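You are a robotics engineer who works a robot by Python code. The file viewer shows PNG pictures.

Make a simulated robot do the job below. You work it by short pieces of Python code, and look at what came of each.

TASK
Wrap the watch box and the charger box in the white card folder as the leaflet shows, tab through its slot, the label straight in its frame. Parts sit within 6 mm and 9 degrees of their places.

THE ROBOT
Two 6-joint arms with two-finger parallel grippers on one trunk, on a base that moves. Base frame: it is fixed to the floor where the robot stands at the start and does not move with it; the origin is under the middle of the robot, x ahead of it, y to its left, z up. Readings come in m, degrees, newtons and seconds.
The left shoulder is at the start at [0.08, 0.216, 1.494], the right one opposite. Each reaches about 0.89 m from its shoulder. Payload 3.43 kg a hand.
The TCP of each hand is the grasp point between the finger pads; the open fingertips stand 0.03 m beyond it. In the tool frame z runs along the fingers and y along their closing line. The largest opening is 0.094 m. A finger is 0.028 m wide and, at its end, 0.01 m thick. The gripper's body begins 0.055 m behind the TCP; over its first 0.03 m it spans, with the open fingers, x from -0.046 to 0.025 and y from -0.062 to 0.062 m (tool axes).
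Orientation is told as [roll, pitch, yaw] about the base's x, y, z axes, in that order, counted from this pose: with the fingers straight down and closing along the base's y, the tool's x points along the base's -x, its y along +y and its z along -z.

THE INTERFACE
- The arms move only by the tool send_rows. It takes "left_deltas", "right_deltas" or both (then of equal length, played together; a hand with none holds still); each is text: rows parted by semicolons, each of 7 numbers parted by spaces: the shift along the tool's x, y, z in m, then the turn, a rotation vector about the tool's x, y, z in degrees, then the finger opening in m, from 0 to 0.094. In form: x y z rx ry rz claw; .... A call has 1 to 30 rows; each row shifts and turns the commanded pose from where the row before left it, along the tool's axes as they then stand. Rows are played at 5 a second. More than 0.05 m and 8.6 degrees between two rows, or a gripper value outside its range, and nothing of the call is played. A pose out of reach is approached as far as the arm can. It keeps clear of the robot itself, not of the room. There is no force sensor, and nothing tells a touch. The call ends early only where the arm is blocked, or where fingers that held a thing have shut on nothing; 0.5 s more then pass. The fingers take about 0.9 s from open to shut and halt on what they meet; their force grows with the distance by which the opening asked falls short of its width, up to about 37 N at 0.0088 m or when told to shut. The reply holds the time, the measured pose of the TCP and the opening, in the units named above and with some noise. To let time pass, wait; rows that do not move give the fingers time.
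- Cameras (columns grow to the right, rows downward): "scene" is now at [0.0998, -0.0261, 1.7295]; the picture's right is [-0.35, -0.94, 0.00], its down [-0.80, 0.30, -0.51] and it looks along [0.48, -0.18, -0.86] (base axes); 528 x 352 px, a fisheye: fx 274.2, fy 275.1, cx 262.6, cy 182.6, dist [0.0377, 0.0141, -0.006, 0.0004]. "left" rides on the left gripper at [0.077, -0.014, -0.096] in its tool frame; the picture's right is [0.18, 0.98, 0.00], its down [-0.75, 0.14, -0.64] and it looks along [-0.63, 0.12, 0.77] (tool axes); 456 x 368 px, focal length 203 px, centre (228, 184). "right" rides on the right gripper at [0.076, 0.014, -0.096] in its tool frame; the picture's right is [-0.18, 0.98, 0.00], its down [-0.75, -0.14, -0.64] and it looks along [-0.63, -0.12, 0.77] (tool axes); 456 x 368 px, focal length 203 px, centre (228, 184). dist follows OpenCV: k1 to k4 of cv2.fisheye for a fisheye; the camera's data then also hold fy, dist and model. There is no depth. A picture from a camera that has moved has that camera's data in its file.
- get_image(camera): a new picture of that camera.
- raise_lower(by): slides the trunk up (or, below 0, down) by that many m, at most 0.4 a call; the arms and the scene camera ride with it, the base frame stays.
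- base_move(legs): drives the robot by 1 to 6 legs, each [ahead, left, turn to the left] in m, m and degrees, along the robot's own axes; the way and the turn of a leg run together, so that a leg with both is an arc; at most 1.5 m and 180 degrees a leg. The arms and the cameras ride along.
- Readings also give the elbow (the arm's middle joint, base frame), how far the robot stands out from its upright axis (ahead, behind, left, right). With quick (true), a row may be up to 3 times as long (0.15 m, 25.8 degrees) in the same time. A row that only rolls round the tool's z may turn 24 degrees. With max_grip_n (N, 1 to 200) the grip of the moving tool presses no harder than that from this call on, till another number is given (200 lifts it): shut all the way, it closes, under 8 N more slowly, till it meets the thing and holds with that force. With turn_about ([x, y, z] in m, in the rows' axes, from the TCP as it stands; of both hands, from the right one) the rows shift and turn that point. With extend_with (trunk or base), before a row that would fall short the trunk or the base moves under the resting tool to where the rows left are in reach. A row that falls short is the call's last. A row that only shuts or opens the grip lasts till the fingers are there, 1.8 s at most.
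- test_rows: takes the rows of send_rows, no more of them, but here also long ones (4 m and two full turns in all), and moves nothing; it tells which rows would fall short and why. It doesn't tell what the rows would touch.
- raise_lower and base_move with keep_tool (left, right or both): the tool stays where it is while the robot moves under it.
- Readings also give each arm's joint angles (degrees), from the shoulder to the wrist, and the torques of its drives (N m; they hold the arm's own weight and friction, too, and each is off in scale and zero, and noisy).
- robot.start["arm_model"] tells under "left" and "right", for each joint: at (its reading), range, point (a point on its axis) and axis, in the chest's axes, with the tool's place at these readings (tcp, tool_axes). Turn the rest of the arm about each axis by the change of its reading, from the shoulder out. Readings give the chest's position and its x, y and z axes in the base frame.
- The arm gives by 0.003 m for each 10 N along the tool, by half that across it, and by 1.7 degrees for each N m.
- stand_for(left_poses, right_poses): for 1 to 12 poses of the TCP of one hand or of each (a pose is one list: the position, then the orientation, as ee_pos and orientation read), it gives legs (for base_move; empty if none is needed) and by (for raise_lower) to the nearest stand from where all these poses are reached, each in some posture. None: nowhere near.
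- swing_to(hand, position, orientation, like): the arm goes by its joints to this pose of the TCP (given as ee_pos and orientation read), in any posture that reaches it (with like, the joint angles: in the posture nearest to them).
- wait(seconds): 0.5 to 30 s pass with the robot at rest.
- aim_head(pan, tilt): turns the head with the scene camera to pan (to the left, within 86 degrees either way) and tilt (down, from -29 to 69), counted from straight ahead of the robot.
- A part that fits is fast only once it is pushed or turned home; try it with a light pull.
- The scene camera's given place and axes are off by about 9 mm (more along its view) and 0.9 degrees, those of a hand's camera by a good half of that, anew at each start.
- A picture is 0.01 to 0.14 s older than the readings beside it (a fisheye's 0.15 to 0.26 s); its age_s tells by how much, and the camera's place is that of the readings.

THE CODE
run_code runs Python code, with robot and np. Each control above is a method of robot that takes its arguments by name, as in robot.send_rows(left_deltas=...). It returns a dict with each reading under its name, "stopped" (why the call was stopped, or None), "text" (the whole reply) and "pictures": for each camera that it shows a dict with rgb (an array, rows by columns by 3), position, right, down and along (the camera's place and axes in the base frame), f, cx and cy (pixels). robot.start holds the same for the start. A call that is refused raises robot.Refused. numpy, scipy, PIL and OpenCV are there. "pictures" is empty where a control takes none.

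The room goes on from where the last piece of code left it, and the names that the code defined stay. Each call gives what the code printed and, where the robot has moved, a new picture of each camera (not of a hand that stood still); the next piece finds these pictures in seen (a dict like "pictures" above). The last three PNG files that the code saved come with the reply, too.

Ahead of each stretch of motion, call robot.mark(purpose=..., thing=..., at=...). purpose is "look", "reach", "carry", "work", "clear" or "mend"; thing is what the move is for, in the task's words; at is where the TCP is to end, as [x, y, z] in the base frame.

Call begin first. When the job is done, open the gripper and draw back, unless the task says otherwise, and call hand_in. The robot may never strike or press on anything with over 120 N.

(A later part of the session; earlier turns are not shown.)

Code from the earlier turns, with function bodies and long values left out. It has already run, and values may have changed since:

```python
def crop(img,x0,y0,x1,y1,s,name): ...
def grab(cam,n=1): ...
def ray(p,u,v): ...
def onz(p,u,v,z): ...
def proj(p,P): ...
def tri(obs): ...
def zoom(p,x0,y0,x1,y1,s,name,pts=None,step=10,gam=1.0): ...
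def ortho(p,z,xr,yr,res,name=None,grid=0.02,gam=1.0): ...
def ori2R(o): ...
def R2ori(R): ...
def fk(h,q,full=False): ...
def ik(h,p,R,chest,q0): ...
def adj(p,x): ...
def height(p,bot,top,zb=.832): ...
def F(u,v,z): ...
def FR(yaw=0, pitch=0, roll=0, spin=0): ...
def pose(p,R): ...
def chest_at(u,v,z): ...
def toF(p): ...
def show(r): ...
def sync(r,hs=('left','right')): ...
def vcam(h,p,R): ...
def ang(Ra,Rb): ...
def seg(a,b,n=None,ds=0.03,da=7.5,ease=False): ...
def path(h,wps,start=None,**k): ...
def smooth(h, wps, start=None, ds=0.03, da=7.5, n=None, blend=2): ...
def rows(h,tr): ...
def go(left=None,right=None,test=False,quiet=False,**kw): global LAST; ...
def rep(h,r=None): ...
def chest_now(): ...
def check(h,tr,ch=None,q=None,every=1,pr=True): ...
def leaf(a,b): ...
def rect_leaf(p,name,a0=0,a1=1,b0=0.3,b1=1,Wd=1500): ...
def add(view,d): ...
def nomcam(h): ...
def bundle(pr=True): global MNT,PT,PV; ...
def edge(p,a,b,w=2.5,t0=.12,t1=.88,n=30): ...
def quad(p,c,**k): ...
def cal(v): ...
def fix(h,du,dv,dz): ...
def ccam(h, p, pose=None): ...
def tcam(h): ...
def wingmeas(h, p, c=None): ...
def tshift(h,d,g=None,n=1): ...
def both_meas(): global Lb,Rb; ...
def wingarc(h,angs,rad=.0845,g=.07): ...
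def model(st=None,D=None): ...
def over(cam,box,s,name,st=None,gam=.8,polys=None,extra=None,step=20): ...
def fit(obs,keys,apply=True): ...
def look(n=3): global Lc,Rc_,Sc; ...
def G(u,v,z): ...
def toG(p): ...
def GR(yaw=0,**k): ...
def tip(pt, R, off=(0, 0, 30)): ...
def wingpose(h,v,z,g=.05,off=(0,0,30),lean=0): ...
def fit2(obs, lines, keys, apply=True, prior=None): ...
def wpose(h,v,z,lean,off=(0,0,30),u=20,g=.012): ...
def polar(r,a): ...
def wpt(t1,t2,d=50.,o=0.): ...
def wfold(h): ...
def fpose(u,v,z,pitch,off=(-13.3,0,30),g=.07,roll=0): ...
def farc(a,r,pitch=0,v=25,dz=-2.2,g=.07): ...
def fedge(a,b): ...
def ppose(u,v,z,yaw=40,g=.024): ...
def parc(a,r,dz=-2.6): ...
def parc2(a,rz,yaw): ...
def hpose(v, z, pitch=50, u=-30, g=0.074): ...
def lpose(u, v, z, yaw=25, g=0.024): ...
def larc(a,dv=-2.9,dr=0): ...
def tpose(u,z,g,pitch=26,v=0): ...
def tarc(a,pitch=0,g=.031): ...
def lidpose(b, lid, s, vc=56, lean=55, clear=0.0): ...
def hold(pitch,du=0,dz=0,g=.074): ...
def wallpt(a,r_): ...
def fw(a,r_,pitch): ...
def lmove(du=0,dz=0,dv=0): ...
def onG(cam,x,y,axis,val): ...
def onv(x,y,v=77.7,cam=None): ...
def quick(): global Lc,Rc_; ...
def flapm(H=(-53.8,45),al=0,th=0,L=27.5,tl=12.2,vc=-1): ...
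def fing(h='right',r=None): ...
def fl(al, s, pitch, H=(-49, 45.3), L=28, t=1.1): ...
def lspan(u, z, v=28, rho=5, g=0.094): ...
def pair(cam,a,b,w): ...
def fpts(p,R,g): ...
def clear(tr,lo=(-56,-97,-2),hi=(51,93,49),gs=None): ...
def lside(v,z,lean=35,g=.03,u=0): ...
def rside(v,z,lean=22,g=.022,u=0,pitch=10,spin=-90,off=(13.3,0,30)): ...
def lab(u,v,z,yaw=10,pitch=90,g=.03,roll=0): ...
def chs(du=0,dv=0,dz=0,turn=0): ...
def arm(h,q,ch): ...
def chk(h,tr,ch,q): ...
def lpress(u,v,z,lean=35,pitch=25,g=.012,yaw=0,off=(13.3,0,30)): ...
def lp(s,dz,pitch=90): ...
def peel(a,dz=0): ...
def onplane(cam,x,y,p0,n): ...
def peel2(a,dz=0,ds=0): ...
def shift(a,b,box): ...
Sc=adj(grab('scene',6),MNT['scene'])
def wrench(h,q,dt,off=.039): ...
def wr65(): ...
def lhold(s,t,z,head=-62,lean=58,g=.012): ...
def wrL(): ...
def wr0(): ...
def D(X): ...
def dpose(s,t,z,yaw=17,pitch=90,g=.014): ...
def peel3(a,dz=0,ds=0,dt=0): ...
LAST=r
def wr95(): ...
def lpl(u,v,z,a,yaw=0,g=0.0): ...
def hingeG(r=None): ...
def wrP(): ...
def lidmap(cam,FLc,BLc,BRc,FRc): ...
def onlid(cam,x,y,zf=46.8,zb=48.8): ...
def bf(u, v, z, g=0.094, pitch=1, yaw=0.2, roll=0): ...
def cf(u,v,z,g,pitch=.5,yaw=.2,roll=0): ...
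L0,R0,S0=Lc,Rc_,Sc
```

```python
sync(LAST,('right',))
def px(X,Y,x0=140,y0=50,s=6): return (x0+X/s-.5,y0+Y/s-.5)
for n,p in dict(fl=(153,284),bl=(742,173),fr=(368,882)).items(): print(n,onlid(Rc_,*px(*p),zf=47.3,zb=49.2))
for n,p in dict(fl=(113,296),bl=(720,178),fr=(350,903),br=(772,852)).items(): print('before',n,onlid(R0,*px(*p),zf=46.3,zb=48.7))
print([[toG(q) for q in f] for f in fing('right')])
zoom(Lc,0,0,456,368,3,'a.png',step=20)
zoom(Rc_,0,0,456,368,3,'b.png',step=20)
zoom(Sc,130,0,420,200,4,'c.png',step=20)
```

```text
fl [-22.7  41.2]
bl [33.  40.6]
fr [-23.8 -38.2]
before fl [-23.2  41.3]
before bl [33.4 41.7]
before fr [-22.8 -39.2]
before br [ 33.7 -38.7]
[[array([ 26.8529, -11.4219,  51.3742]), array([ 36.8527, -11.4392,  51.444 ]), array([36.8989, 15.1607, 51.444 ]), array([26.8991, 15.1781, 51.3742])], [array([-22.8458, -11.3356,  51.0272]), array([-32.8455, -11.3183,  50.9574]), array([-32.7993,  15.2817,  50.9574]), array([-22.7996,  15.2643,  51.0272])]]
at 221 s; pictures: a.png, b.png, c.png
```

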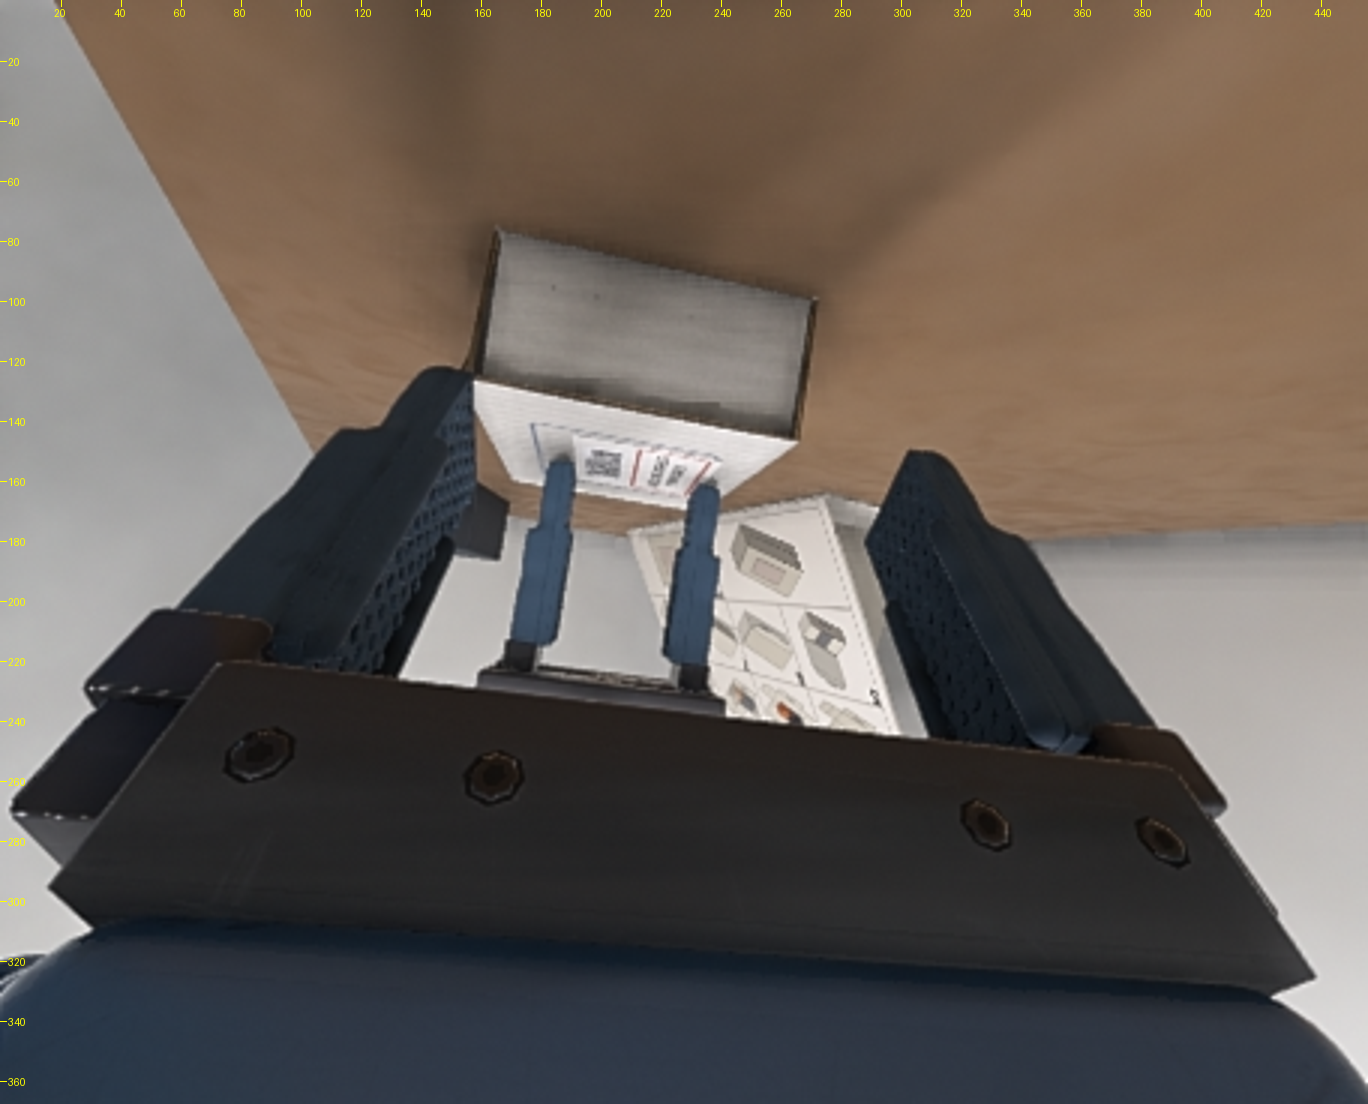

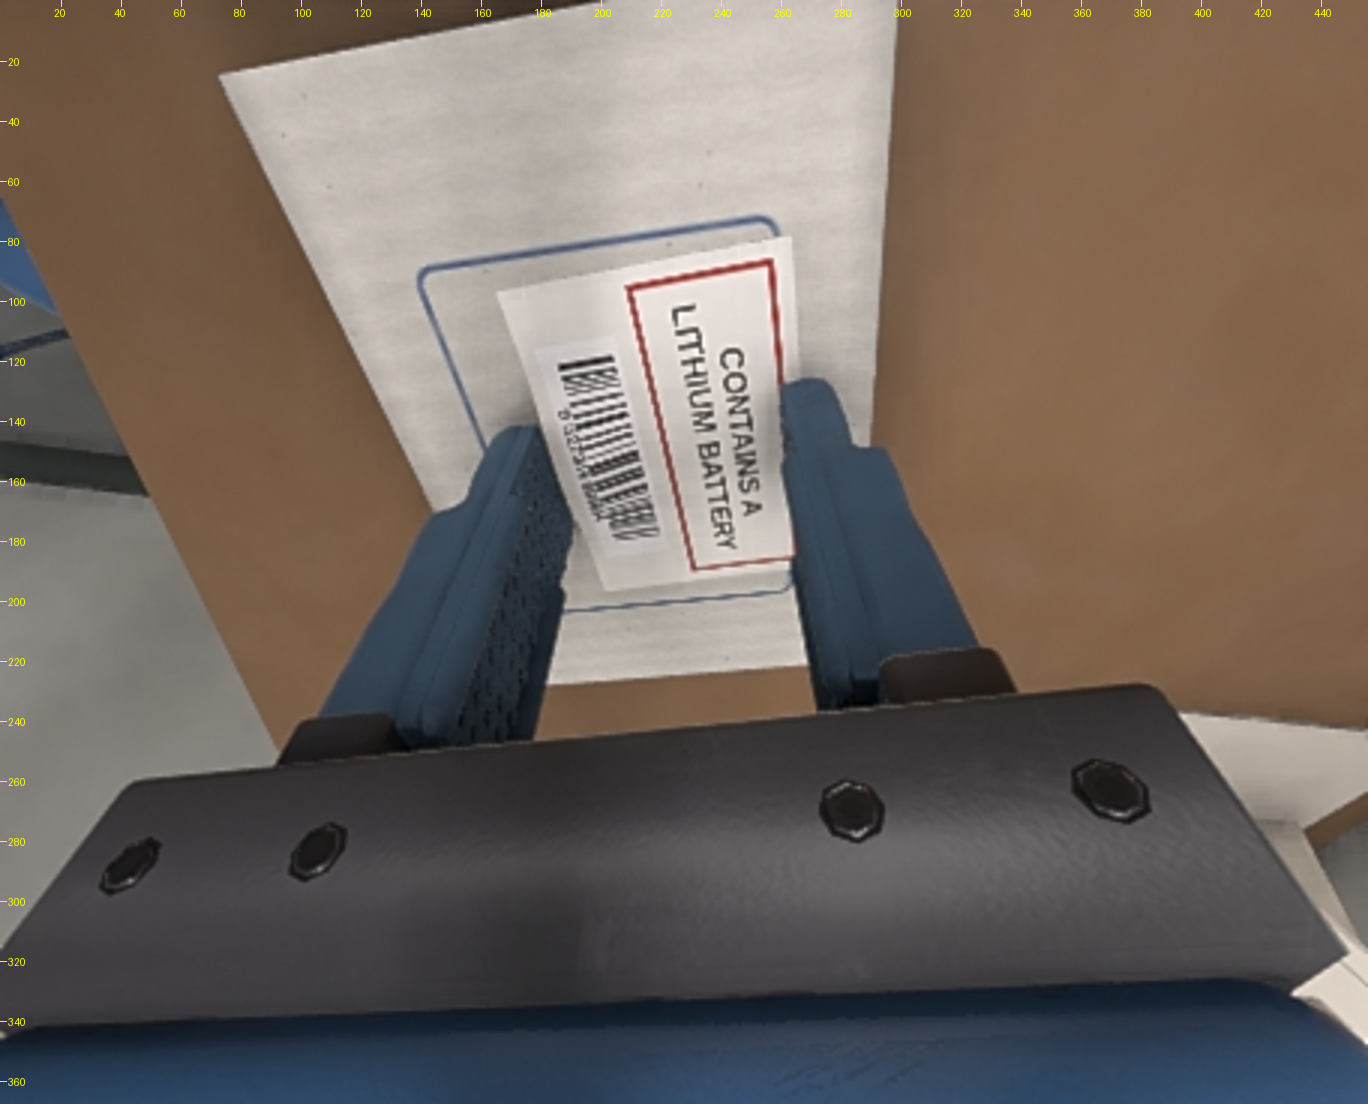

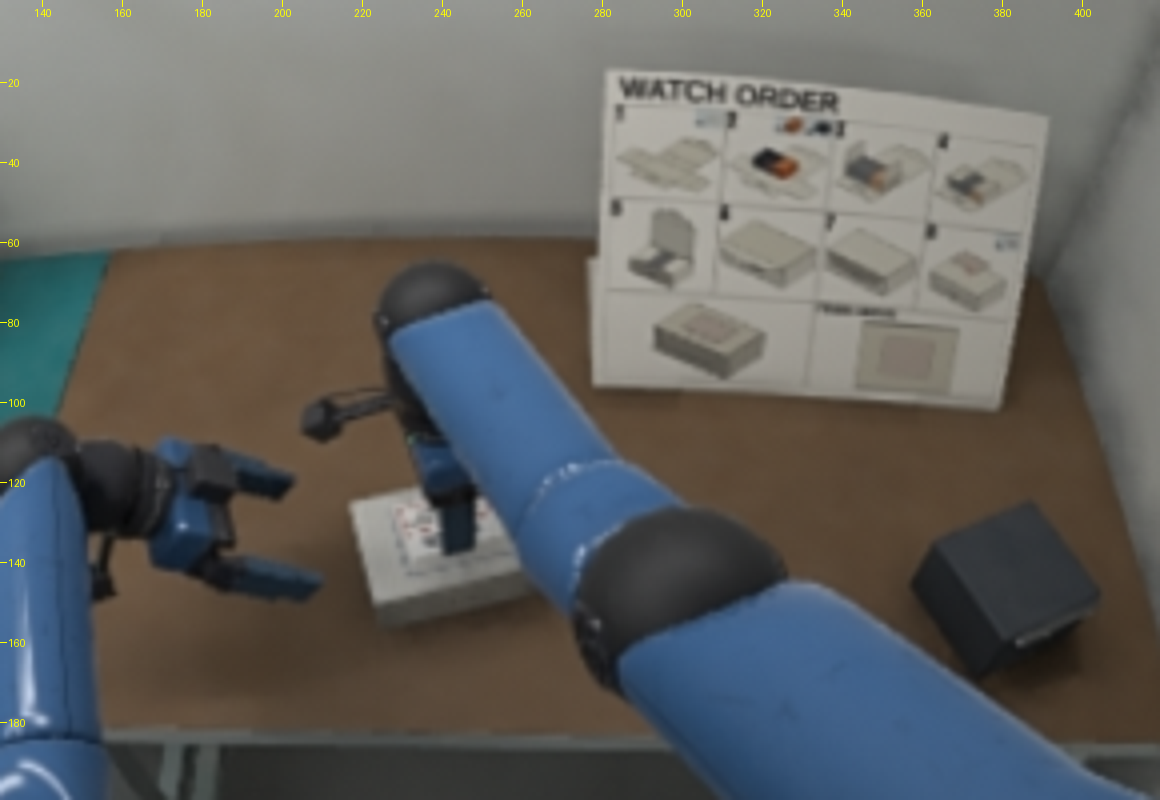

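```python
Y=-.7
def st(): 
    f=fing('right');a=np.array([[toG(q) for q in x] for x in f])
    print('rear in',a[0][[0,3]].round(2).tolist(),'front in',a[1][[0,3]].round(2).tolist(),'gap',LAST['right_finger_gap'],'F',wrP())
robot.mark(purpose='mend',thing='label',at=list(cf(4.9,.4,45.3,.062)[0]))
go(None,[cf(4.6,.4,z,.062,yaw=Y) for z in (50.5,49.5,48,46.5,45.5)],max_grip_n=200)
st()
look(3)
zoom(Rc_,140,50,340,220,6,'a.png')
zoom(Lc,160,125,270,185,12,'b.png')
```

```text
t 222.0 rows 5
right F [0.0154 0.0017 0.8985] err mm [ 2.6 -0.5  2. ] ang 0.1 gap 0.0614 q [-25.7, 53.3, 0.0, 24.7, -0.1, -77.6, 97.2] tq [0.66, 23.86, 0.1, 5.46, 0.09, 0.05, 0.09]
rear in [[37.36, -14.64, 47.72], [37.69, 11.96, 47.72]] front in [[-24.03, -13.89, 47.29], [-23.71, 12.71, 47.29]] gap 0.0614 F (array([ 1. , -0.3, -1.4]), array([ 0.09,  0.04, -0.01]))
at 222 s; pictures: scene, right, a.png, b.png
```

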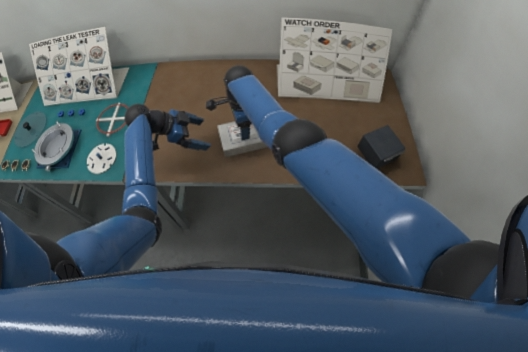

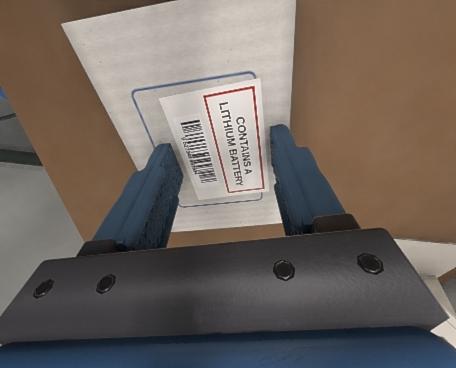

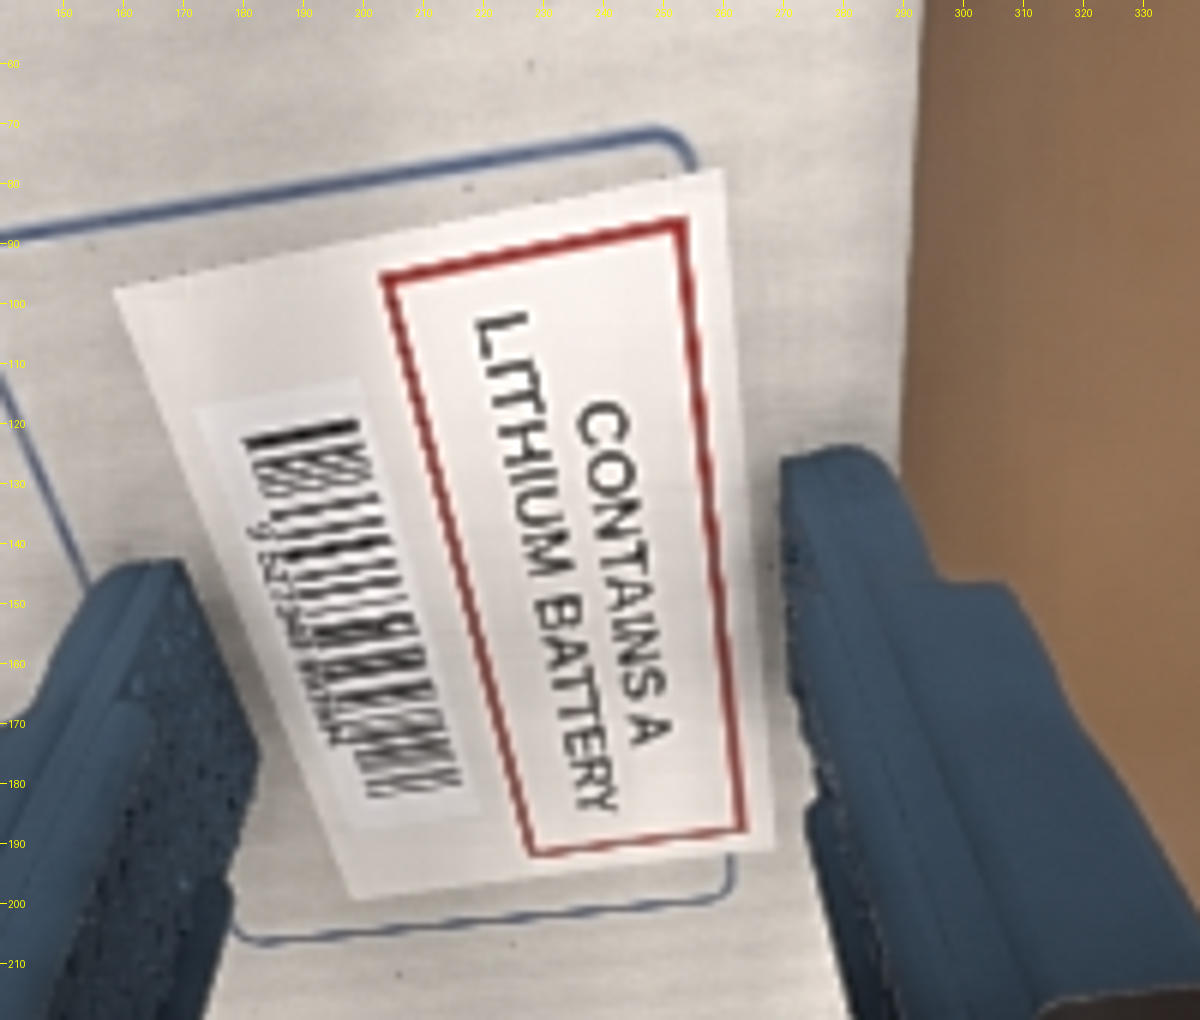

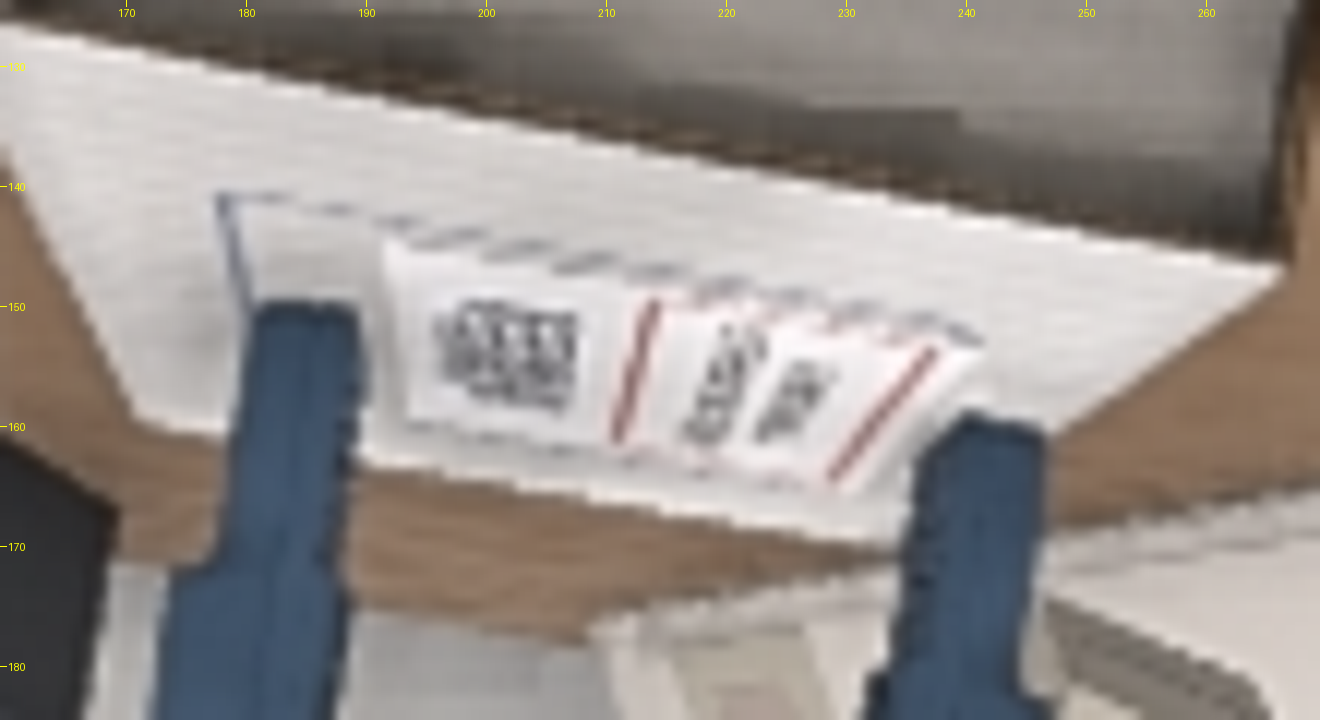

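```python
go(None,[cf(4.6,.4,z,.05,yaw=Y) for z in (45,44,43,42,41,40)],test=True)
print(LAST['text'])
```

```text
every row is in reach
time: 222.0
left_ee_pos: [0.5605, 0.2023, 0.9148]
left_orientation: [0.1, -45.4, -58.4]
left_finger_gap: 0.094
left_joint angles: [13.7, 20.4, 0.0, 75.0, 45.2, -90.1, -82.7]
left_joint torques: [0.58, 15.36, -0.19, 7.98, 1.04, 0.14, 0.05]
left_elbow: [0.1984, 0.1823, 1.0675]
right_ee_pos: [0.6346, 0.0757, 0.8985]
right_orientation: [0.4, 0.0, -58.7]
right_finger_gap: 0.0614
right_joint angles: [-25.7, 53.3, 0.0, 24.7, -0.1, -77.6, 97.2]
right_joint torques: [0.66, 23.86, 0.1, 5.46, 0.09, 0.05, 0.09]
right_elbow: [0.393, -0.1174, 1.2062]
right joints allow a turn about the tool's z of: [70.0, -270.0]
trunk travel left (down, up): [-0.724, 0.116]
robot x, y, heading: [0.0269, -0.1171, 13.1]
stands out: [0.689, 0.411, 0.391, 0.367]
chest position: [0.0246, -0.1164, 1.393]
chest axes: [[0.9745, 0.2245, 0.0], [-0.2245, 0.9745, 0.0], [0.0, 0.0, 1.0]]
head pan, tilt: [0.0, 64.9]
at 222 s; pictures: scene
```

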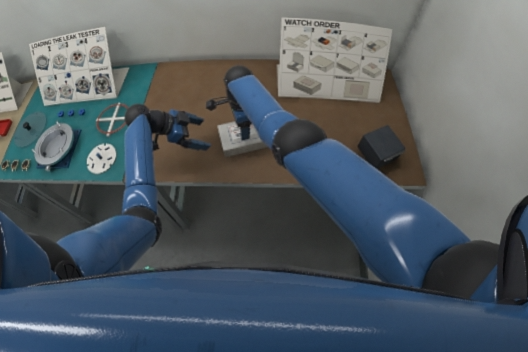

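```python
robot.mark(purpose='mend',thing='label',at=list(cf(4.4,.4,42,.049)[0]))
go(None,[cf(4.4,.4,44.8,.049,yaw=Y)]*6,max_grip_n=5,quiet=True)
st()
if LAST['right_finger_gap']>.054:
    go(None,[cf(4.4,.4,z,.049,yaw=Y) for z in (44,43,42,42)],max_grip_n=5,quiet=True)
    st()
look(3)
zoom(Rc_,140,50,340,220,6,'a.png')
zoom(Lc,160,125,270,185,12,'b.png')
```

```text
rear in [[34.72, -14.23, 47.72], [34.91, 12.37, 47.67]] front in [[-21.17, -13.85, 47.13], [-20.99, 12.75, 47.09]] gap 0.0559 F (array([-0.6,  0.9, -2.7]), array([ 0.02,  0.02, -0.06]))
rear in [[34.64, -14.18, 47.62], [34.83, 12.42, 47.57]] front in [[-21.26, -13.79, 47.03], [-21.07, 12.81, 46.99]] gap 0.0559 F (array([ 1.4,  1.4, -7.9]), array([ 0.05,  0.02, -0.01]))
at 225 s; pictures: scene, right, a.png, b.png
```

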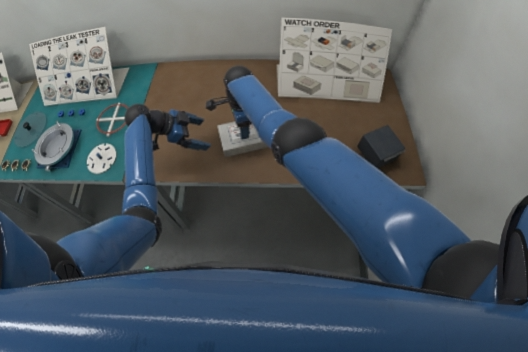

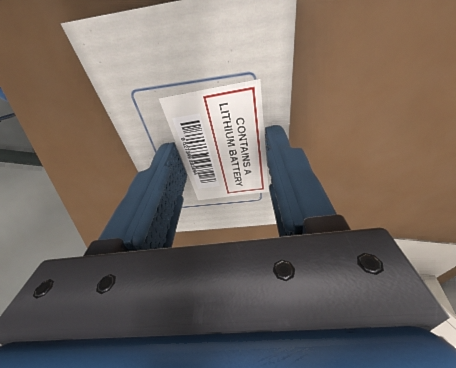

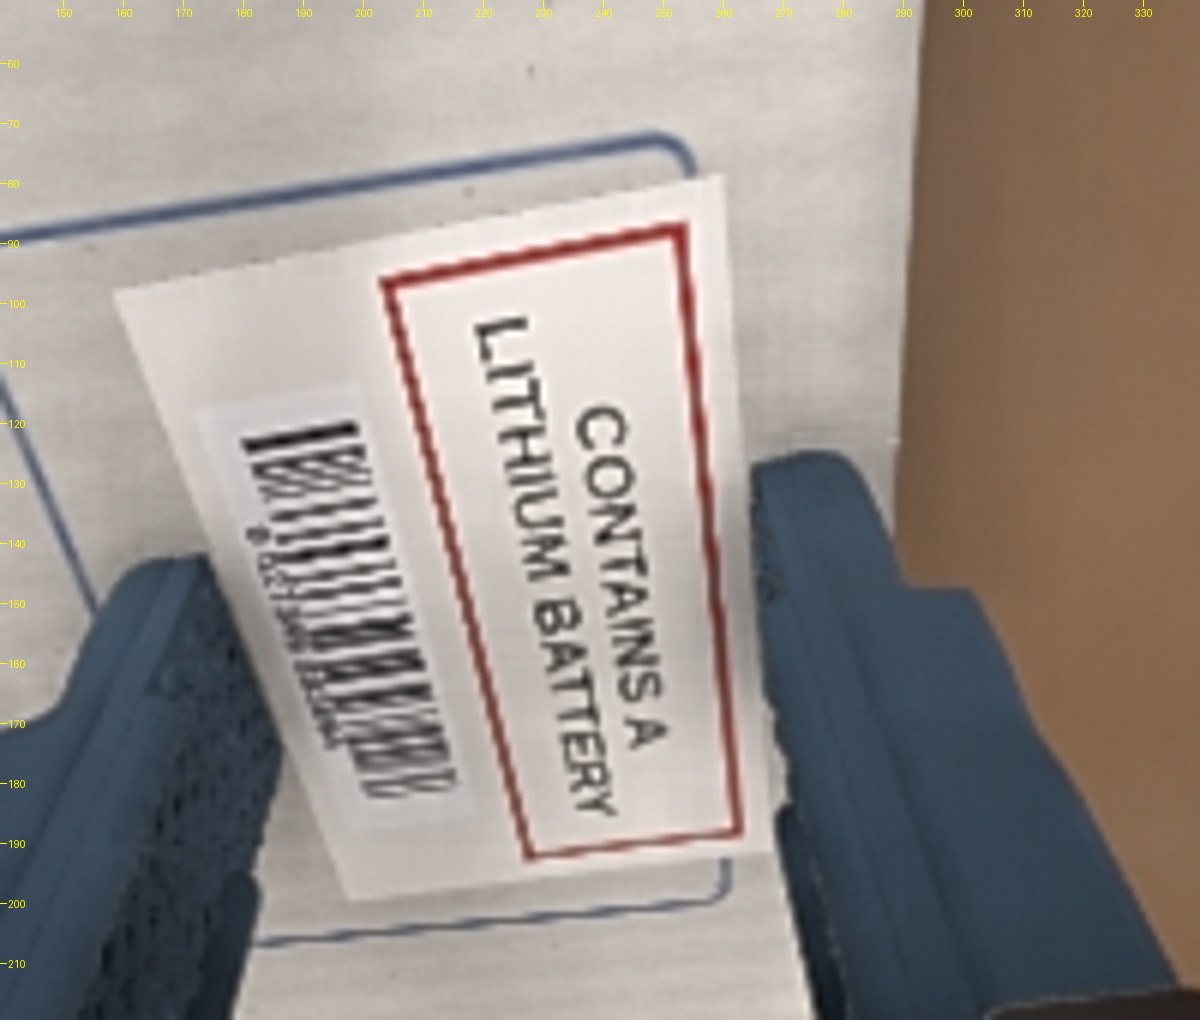

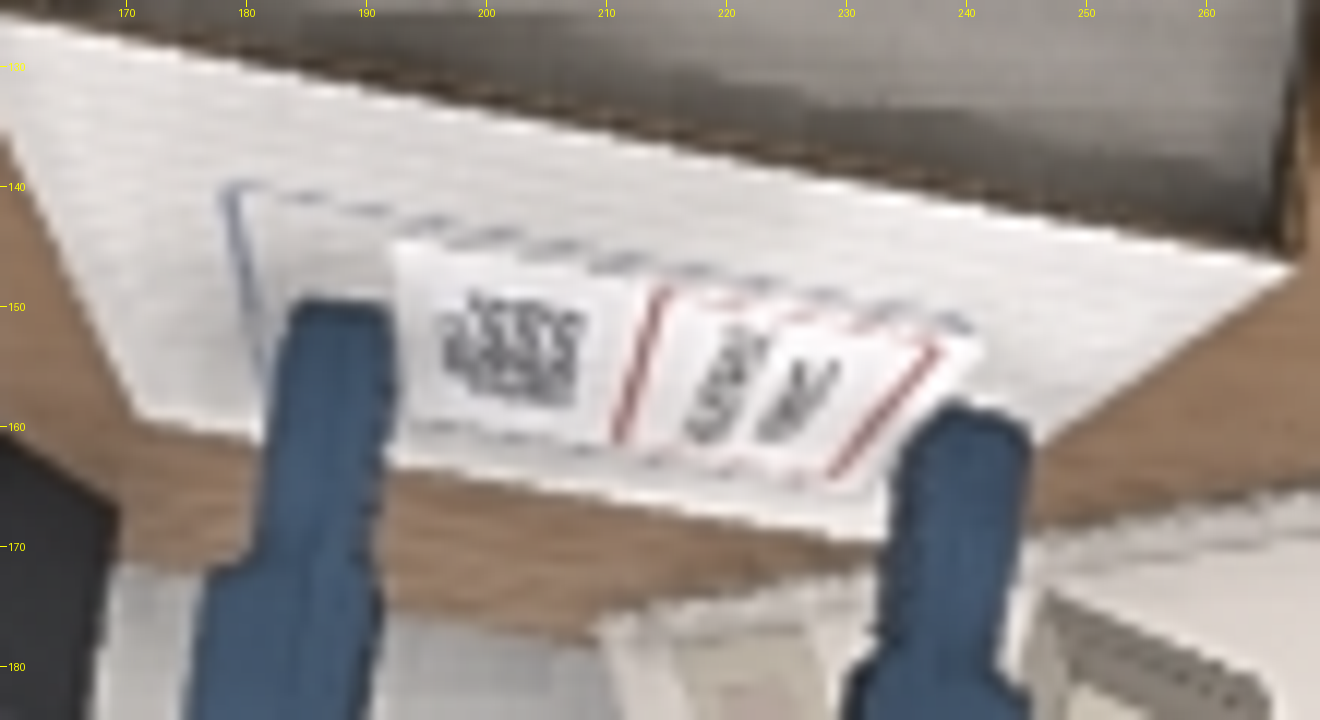

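```python
L0,R0=Lc,Rc_
def rock(p,z0=42,u0=4.4,g=.049,h=28):
    a=np.radians(p-.5)
    return cf(u0-h+h*np.cos(a),.4,z0+h*np.sin(a),g,pitch=p,yaw=Y)
robot.mark(purpose='mend',thing='label',at=list(rock(3)[0]))
go(None,[rock(1.6),rock(3)],max_grip_n=5,quiet=True)
st()
look(3)
zoom(Rc_,140,50,340,220,6,'a.png')
zoom(Lc,160,125,270,185,12,'b.png')
```

```text
STOPPED time: 226.6
left_ee_pos: [0.562, 0.203, 0.9153]
left_orientation: [0.1, -45.4, -58.4]
left_finger_gap: 0.094
left_joint angles: [13.7, 20.4, 0.0, 75.0, 45.2, -90.1, -82.6]
left_joint torques: [0.53, 15.43, -0.14, 8.04, 1.08, 0.1, 0.06]
left_elbow: [0.1984, 0.1823, 1.0675]
right_ee_pos: [0.6311, 0.0746, 0.9002]
right_orientation: [2.1, -0.2, -58.4]
right_finger_gap: 0.0492
right_joint angles: [-25.9, 48.4, 0.0, 34.6, -0.4, -80.9, 97.3]
right_joint torques: [0.43, 22.41, 0.11, 6.23, 0.07, 0.3, 0.09]
right_elbow: [0.3822, -0.1259, 1.1835]
right joints allow a turn about the tool's z of: [70.0, -270.0]
trunk travel left (down, up): [-0.724, 0.116]
robot x, y, heading: [0.027, -0.117, 13.1]
stands out: [0.685, 0.411, 0.391, 0.367]
chest position: [0.0251, -0.1177, 1.3929]
chest axes: [[0.9745, 0.2246, -0.0003], [-0.2246, 0.9745, -0.0001], [0.0003, 0.0002, 1.0]]
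head pan, tilt: [0.0, 64.9]
stopped in row 2 (right hand): the held thing left the tool; the commanded pose is now the measured one
rear in [[28.66, -13.62, 50.17], [28.84, 12.98, 50.08]] front in [[-20.51, -13.28, 48.37], [-20.32, 13.32, 48.27]] gap 0.0492 F (array([ 2.1,  0. , -2.4]), array([ 0.03,  0.02, -0.01]))
at 227 s; pictures: scene, right, a.png, b.png
```

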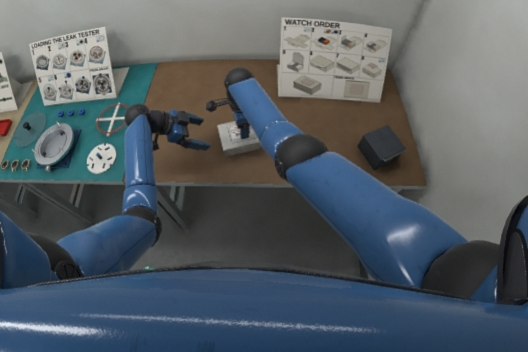

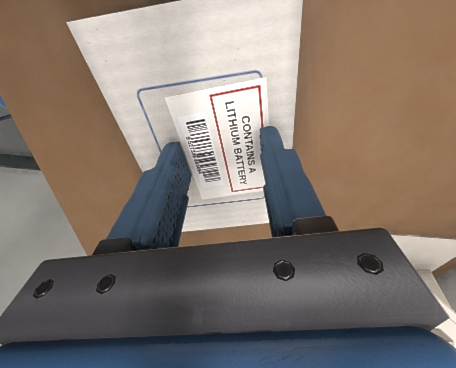

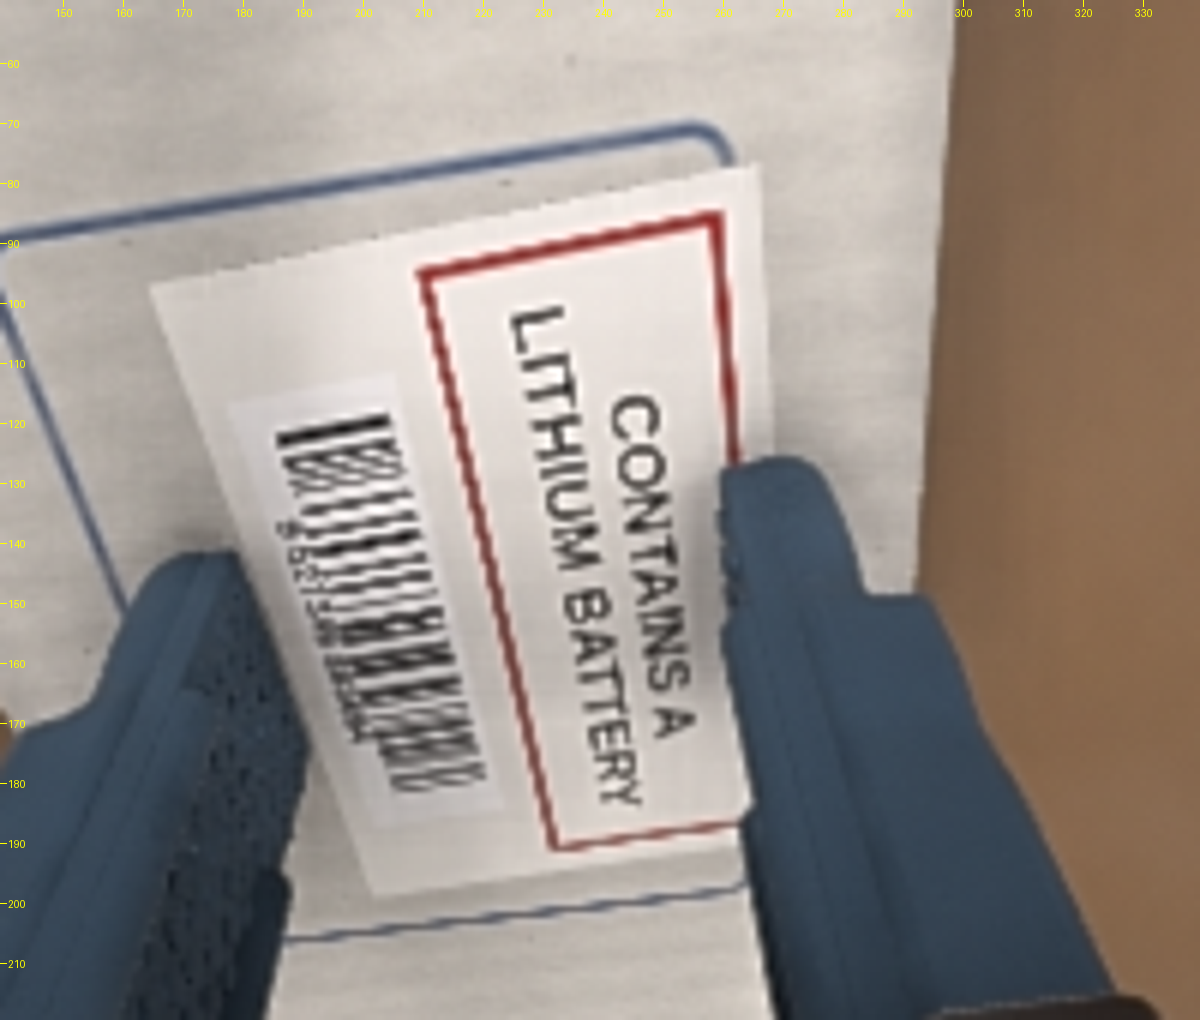

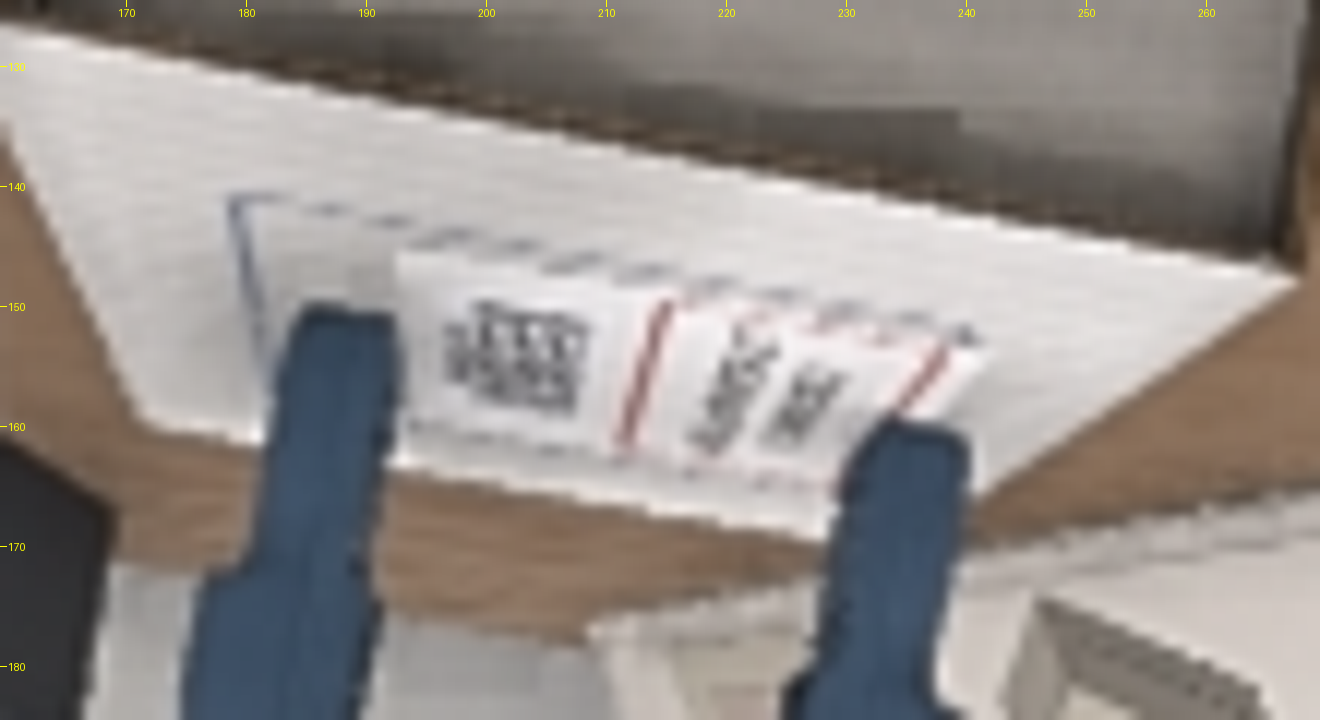

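```python
sync(LAST,('right',))
print(peel3.__code__.co_filename, lpl.__code__.co_filename, cf.__code__.co_filename, st.__code__.co_filename)
```

```text
code151 code157 code170 code175
at 227 s; pictures: none, as the robot has not moved
```

```python
look(6)
zoom(Rc_,50,0,330,240,5,'a.png')
zoom(Lc,140,70,290,180,9,'b.png')
st()
```

```text
rear in [[28.66, -13.62, 50.17], [28.84, 12.98, 50.08]] front in [[-20.51, -13.28, 48.37], [-20.32, 13.32, 48.27]] gap 0.0492 F (array([ 2.1,  0. , -2.4]), array([ 0.03,  0.02, -0.01]))
at 227 s; pictures: a.png, b.png
```

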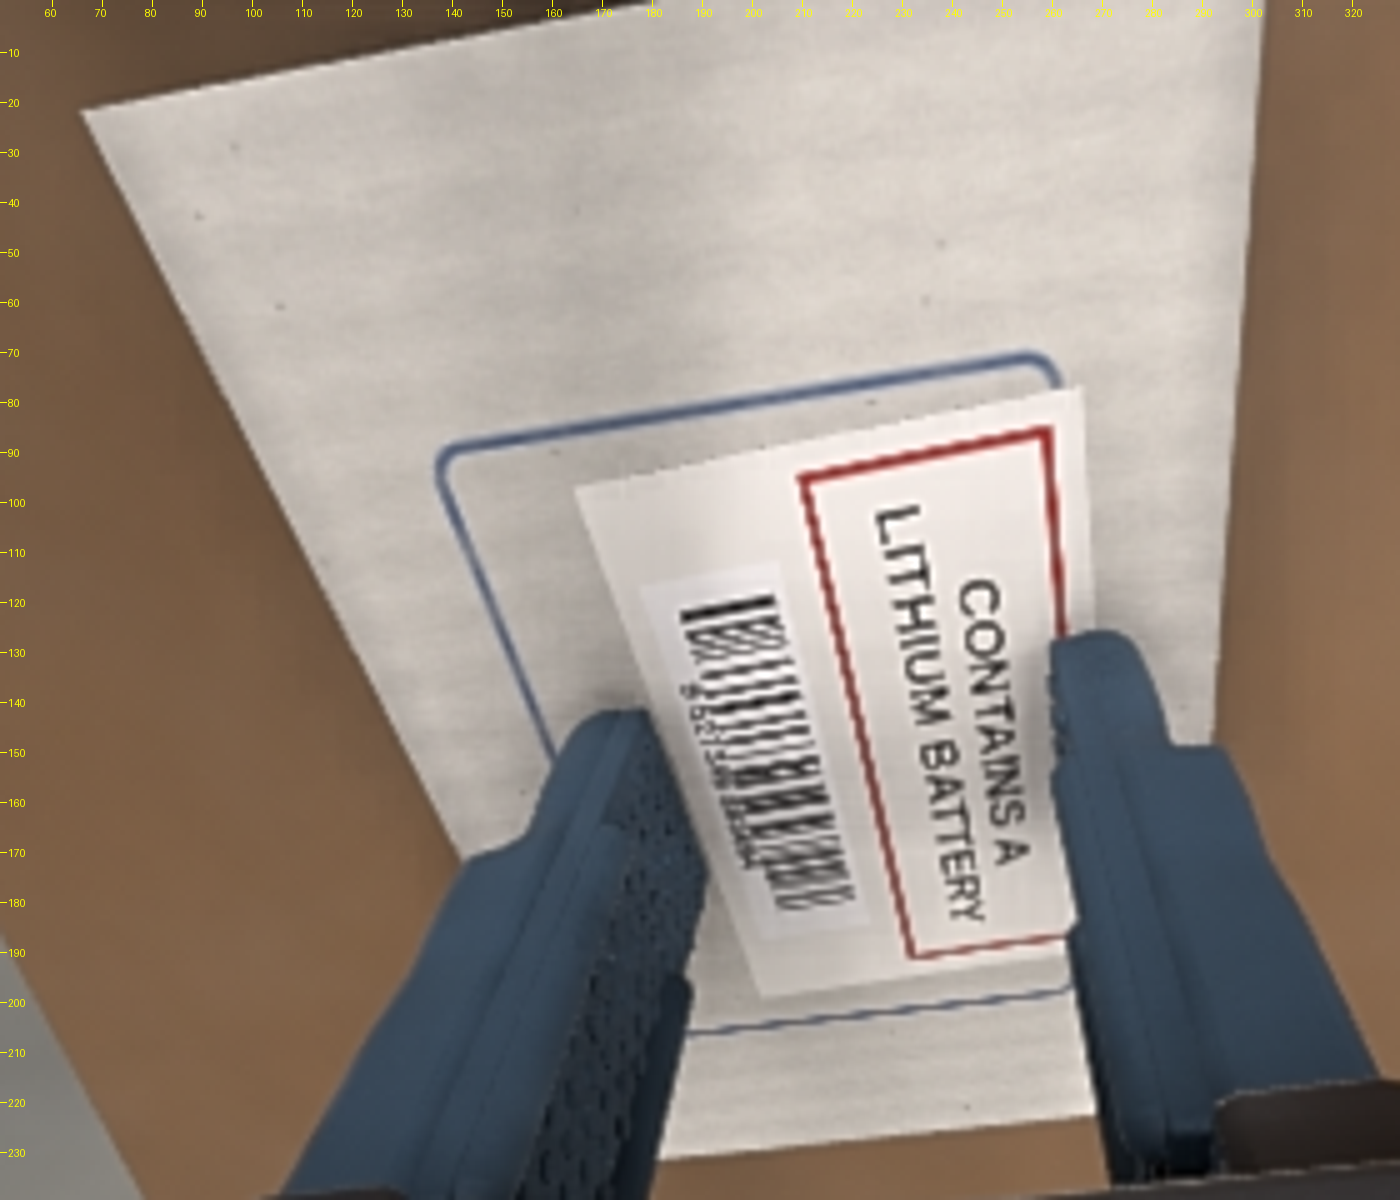

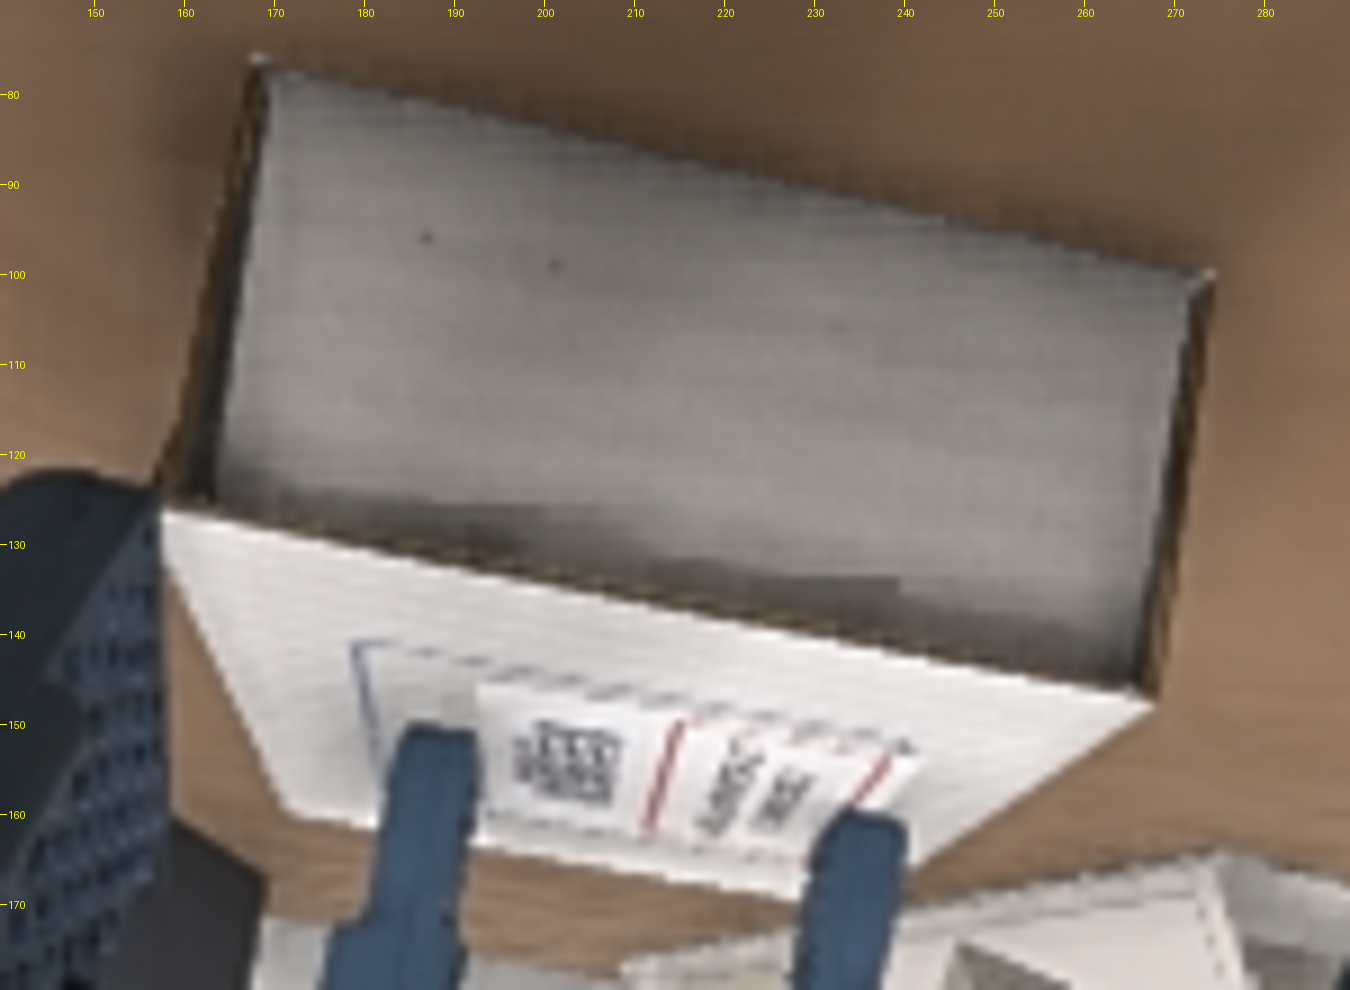

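```python
for n,p in dict(lFL=(573,487),lBL=(1083,387),lFR=(762,997),lB2=(1095,625),lidFL=(80,111),lidF2=(460,858),lidB1=(1265,5),lidB2=(1213,740),lidR=(660,1161),lidR2=(1093,1114),frF1=(447,500),frF2=(553,760),frL1=(480,447),frL2=(1000,360),frR1=(700,1032),frR2=(1050,992)).items(): print(n,onlid(Rc_,*px(*p,50,0,5),zf=47.3,zb=49.2))
```

```text
lFL [-18.3  42.9]
lBL [37.5 42.1]
lFR [-18.9 -36. ]
lB2 [37.  15.7]
lidFL [-48.9  81.7]
lidF2 [-53.3  -1.3]
lidB1 [55.  68.8]
lidB2 [51.2 -3.1]
lidR [-48.7 -72.7]
lidR2 [ 30.8 -75.6]
frF1 [-32.5  44.3]
frF2 [-34.2  11. ]
frL1 [-26.5  48.7]
frL2 [29.3 46.2]
frR1 [-31.  -41.6]
frR2 [ 26.1 -44.2]
at 227 s; pictures: none, as the robot has not moved
```

```python
Y=-.6;P=3.5
robot.mark(purpose='mend',thing='label, to push it forward into its frame',at=[float(x) for x in bf(36.5,0,47.5,pitch=P,yaw=Y)[0]])
t1=[cf(4,0,52,.049,pitch=2.3,yaw=Y),cf(3,0,53.5,.094,pitch=2.5,yaw=Y),cf(-2,0,54,.094,pitch=2.8,yaw=Y),cf(-8,0,54,.094,pitch=3,yaw=Y),bf(34,0,56.5,pitch=P,yaw=Y),bf(34,0,54.5,pitch=P,yaw=Y)]
go(None,t1,max_grip_n=200)
st()
look(4)
zoom(Rc_,100,40,350,240,5,'a.png')
zoom(Lc,140,110,290,190,9,'b.png')
```

```text
t 228.2 rows 6
right F [-0.0043 -0.003   0.9019] err mm [ 1.   0.9 -0.7] ang 0.3 gap 0.0937 q [-26.2, 41.4, 0.0, 48.3, -0.6, -86.0, 97.6] tq [0.3, 22.22, 0.29, 6.18, 0.13, -0.01, 0.1]
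rear in [[35.09, -12.69, 54.01], [35.28, 13.91, 53.96]] front in [[-58.41, -12.05, 47.96], [-58.22, 14.55, 47.92]] gap 0.0937 F (array([ 0.8,  0.2, -1.4]), array([ 0.04,  0.02, -0.02]))
at 228 s; pictures: scene, right, a.png, b.png
```

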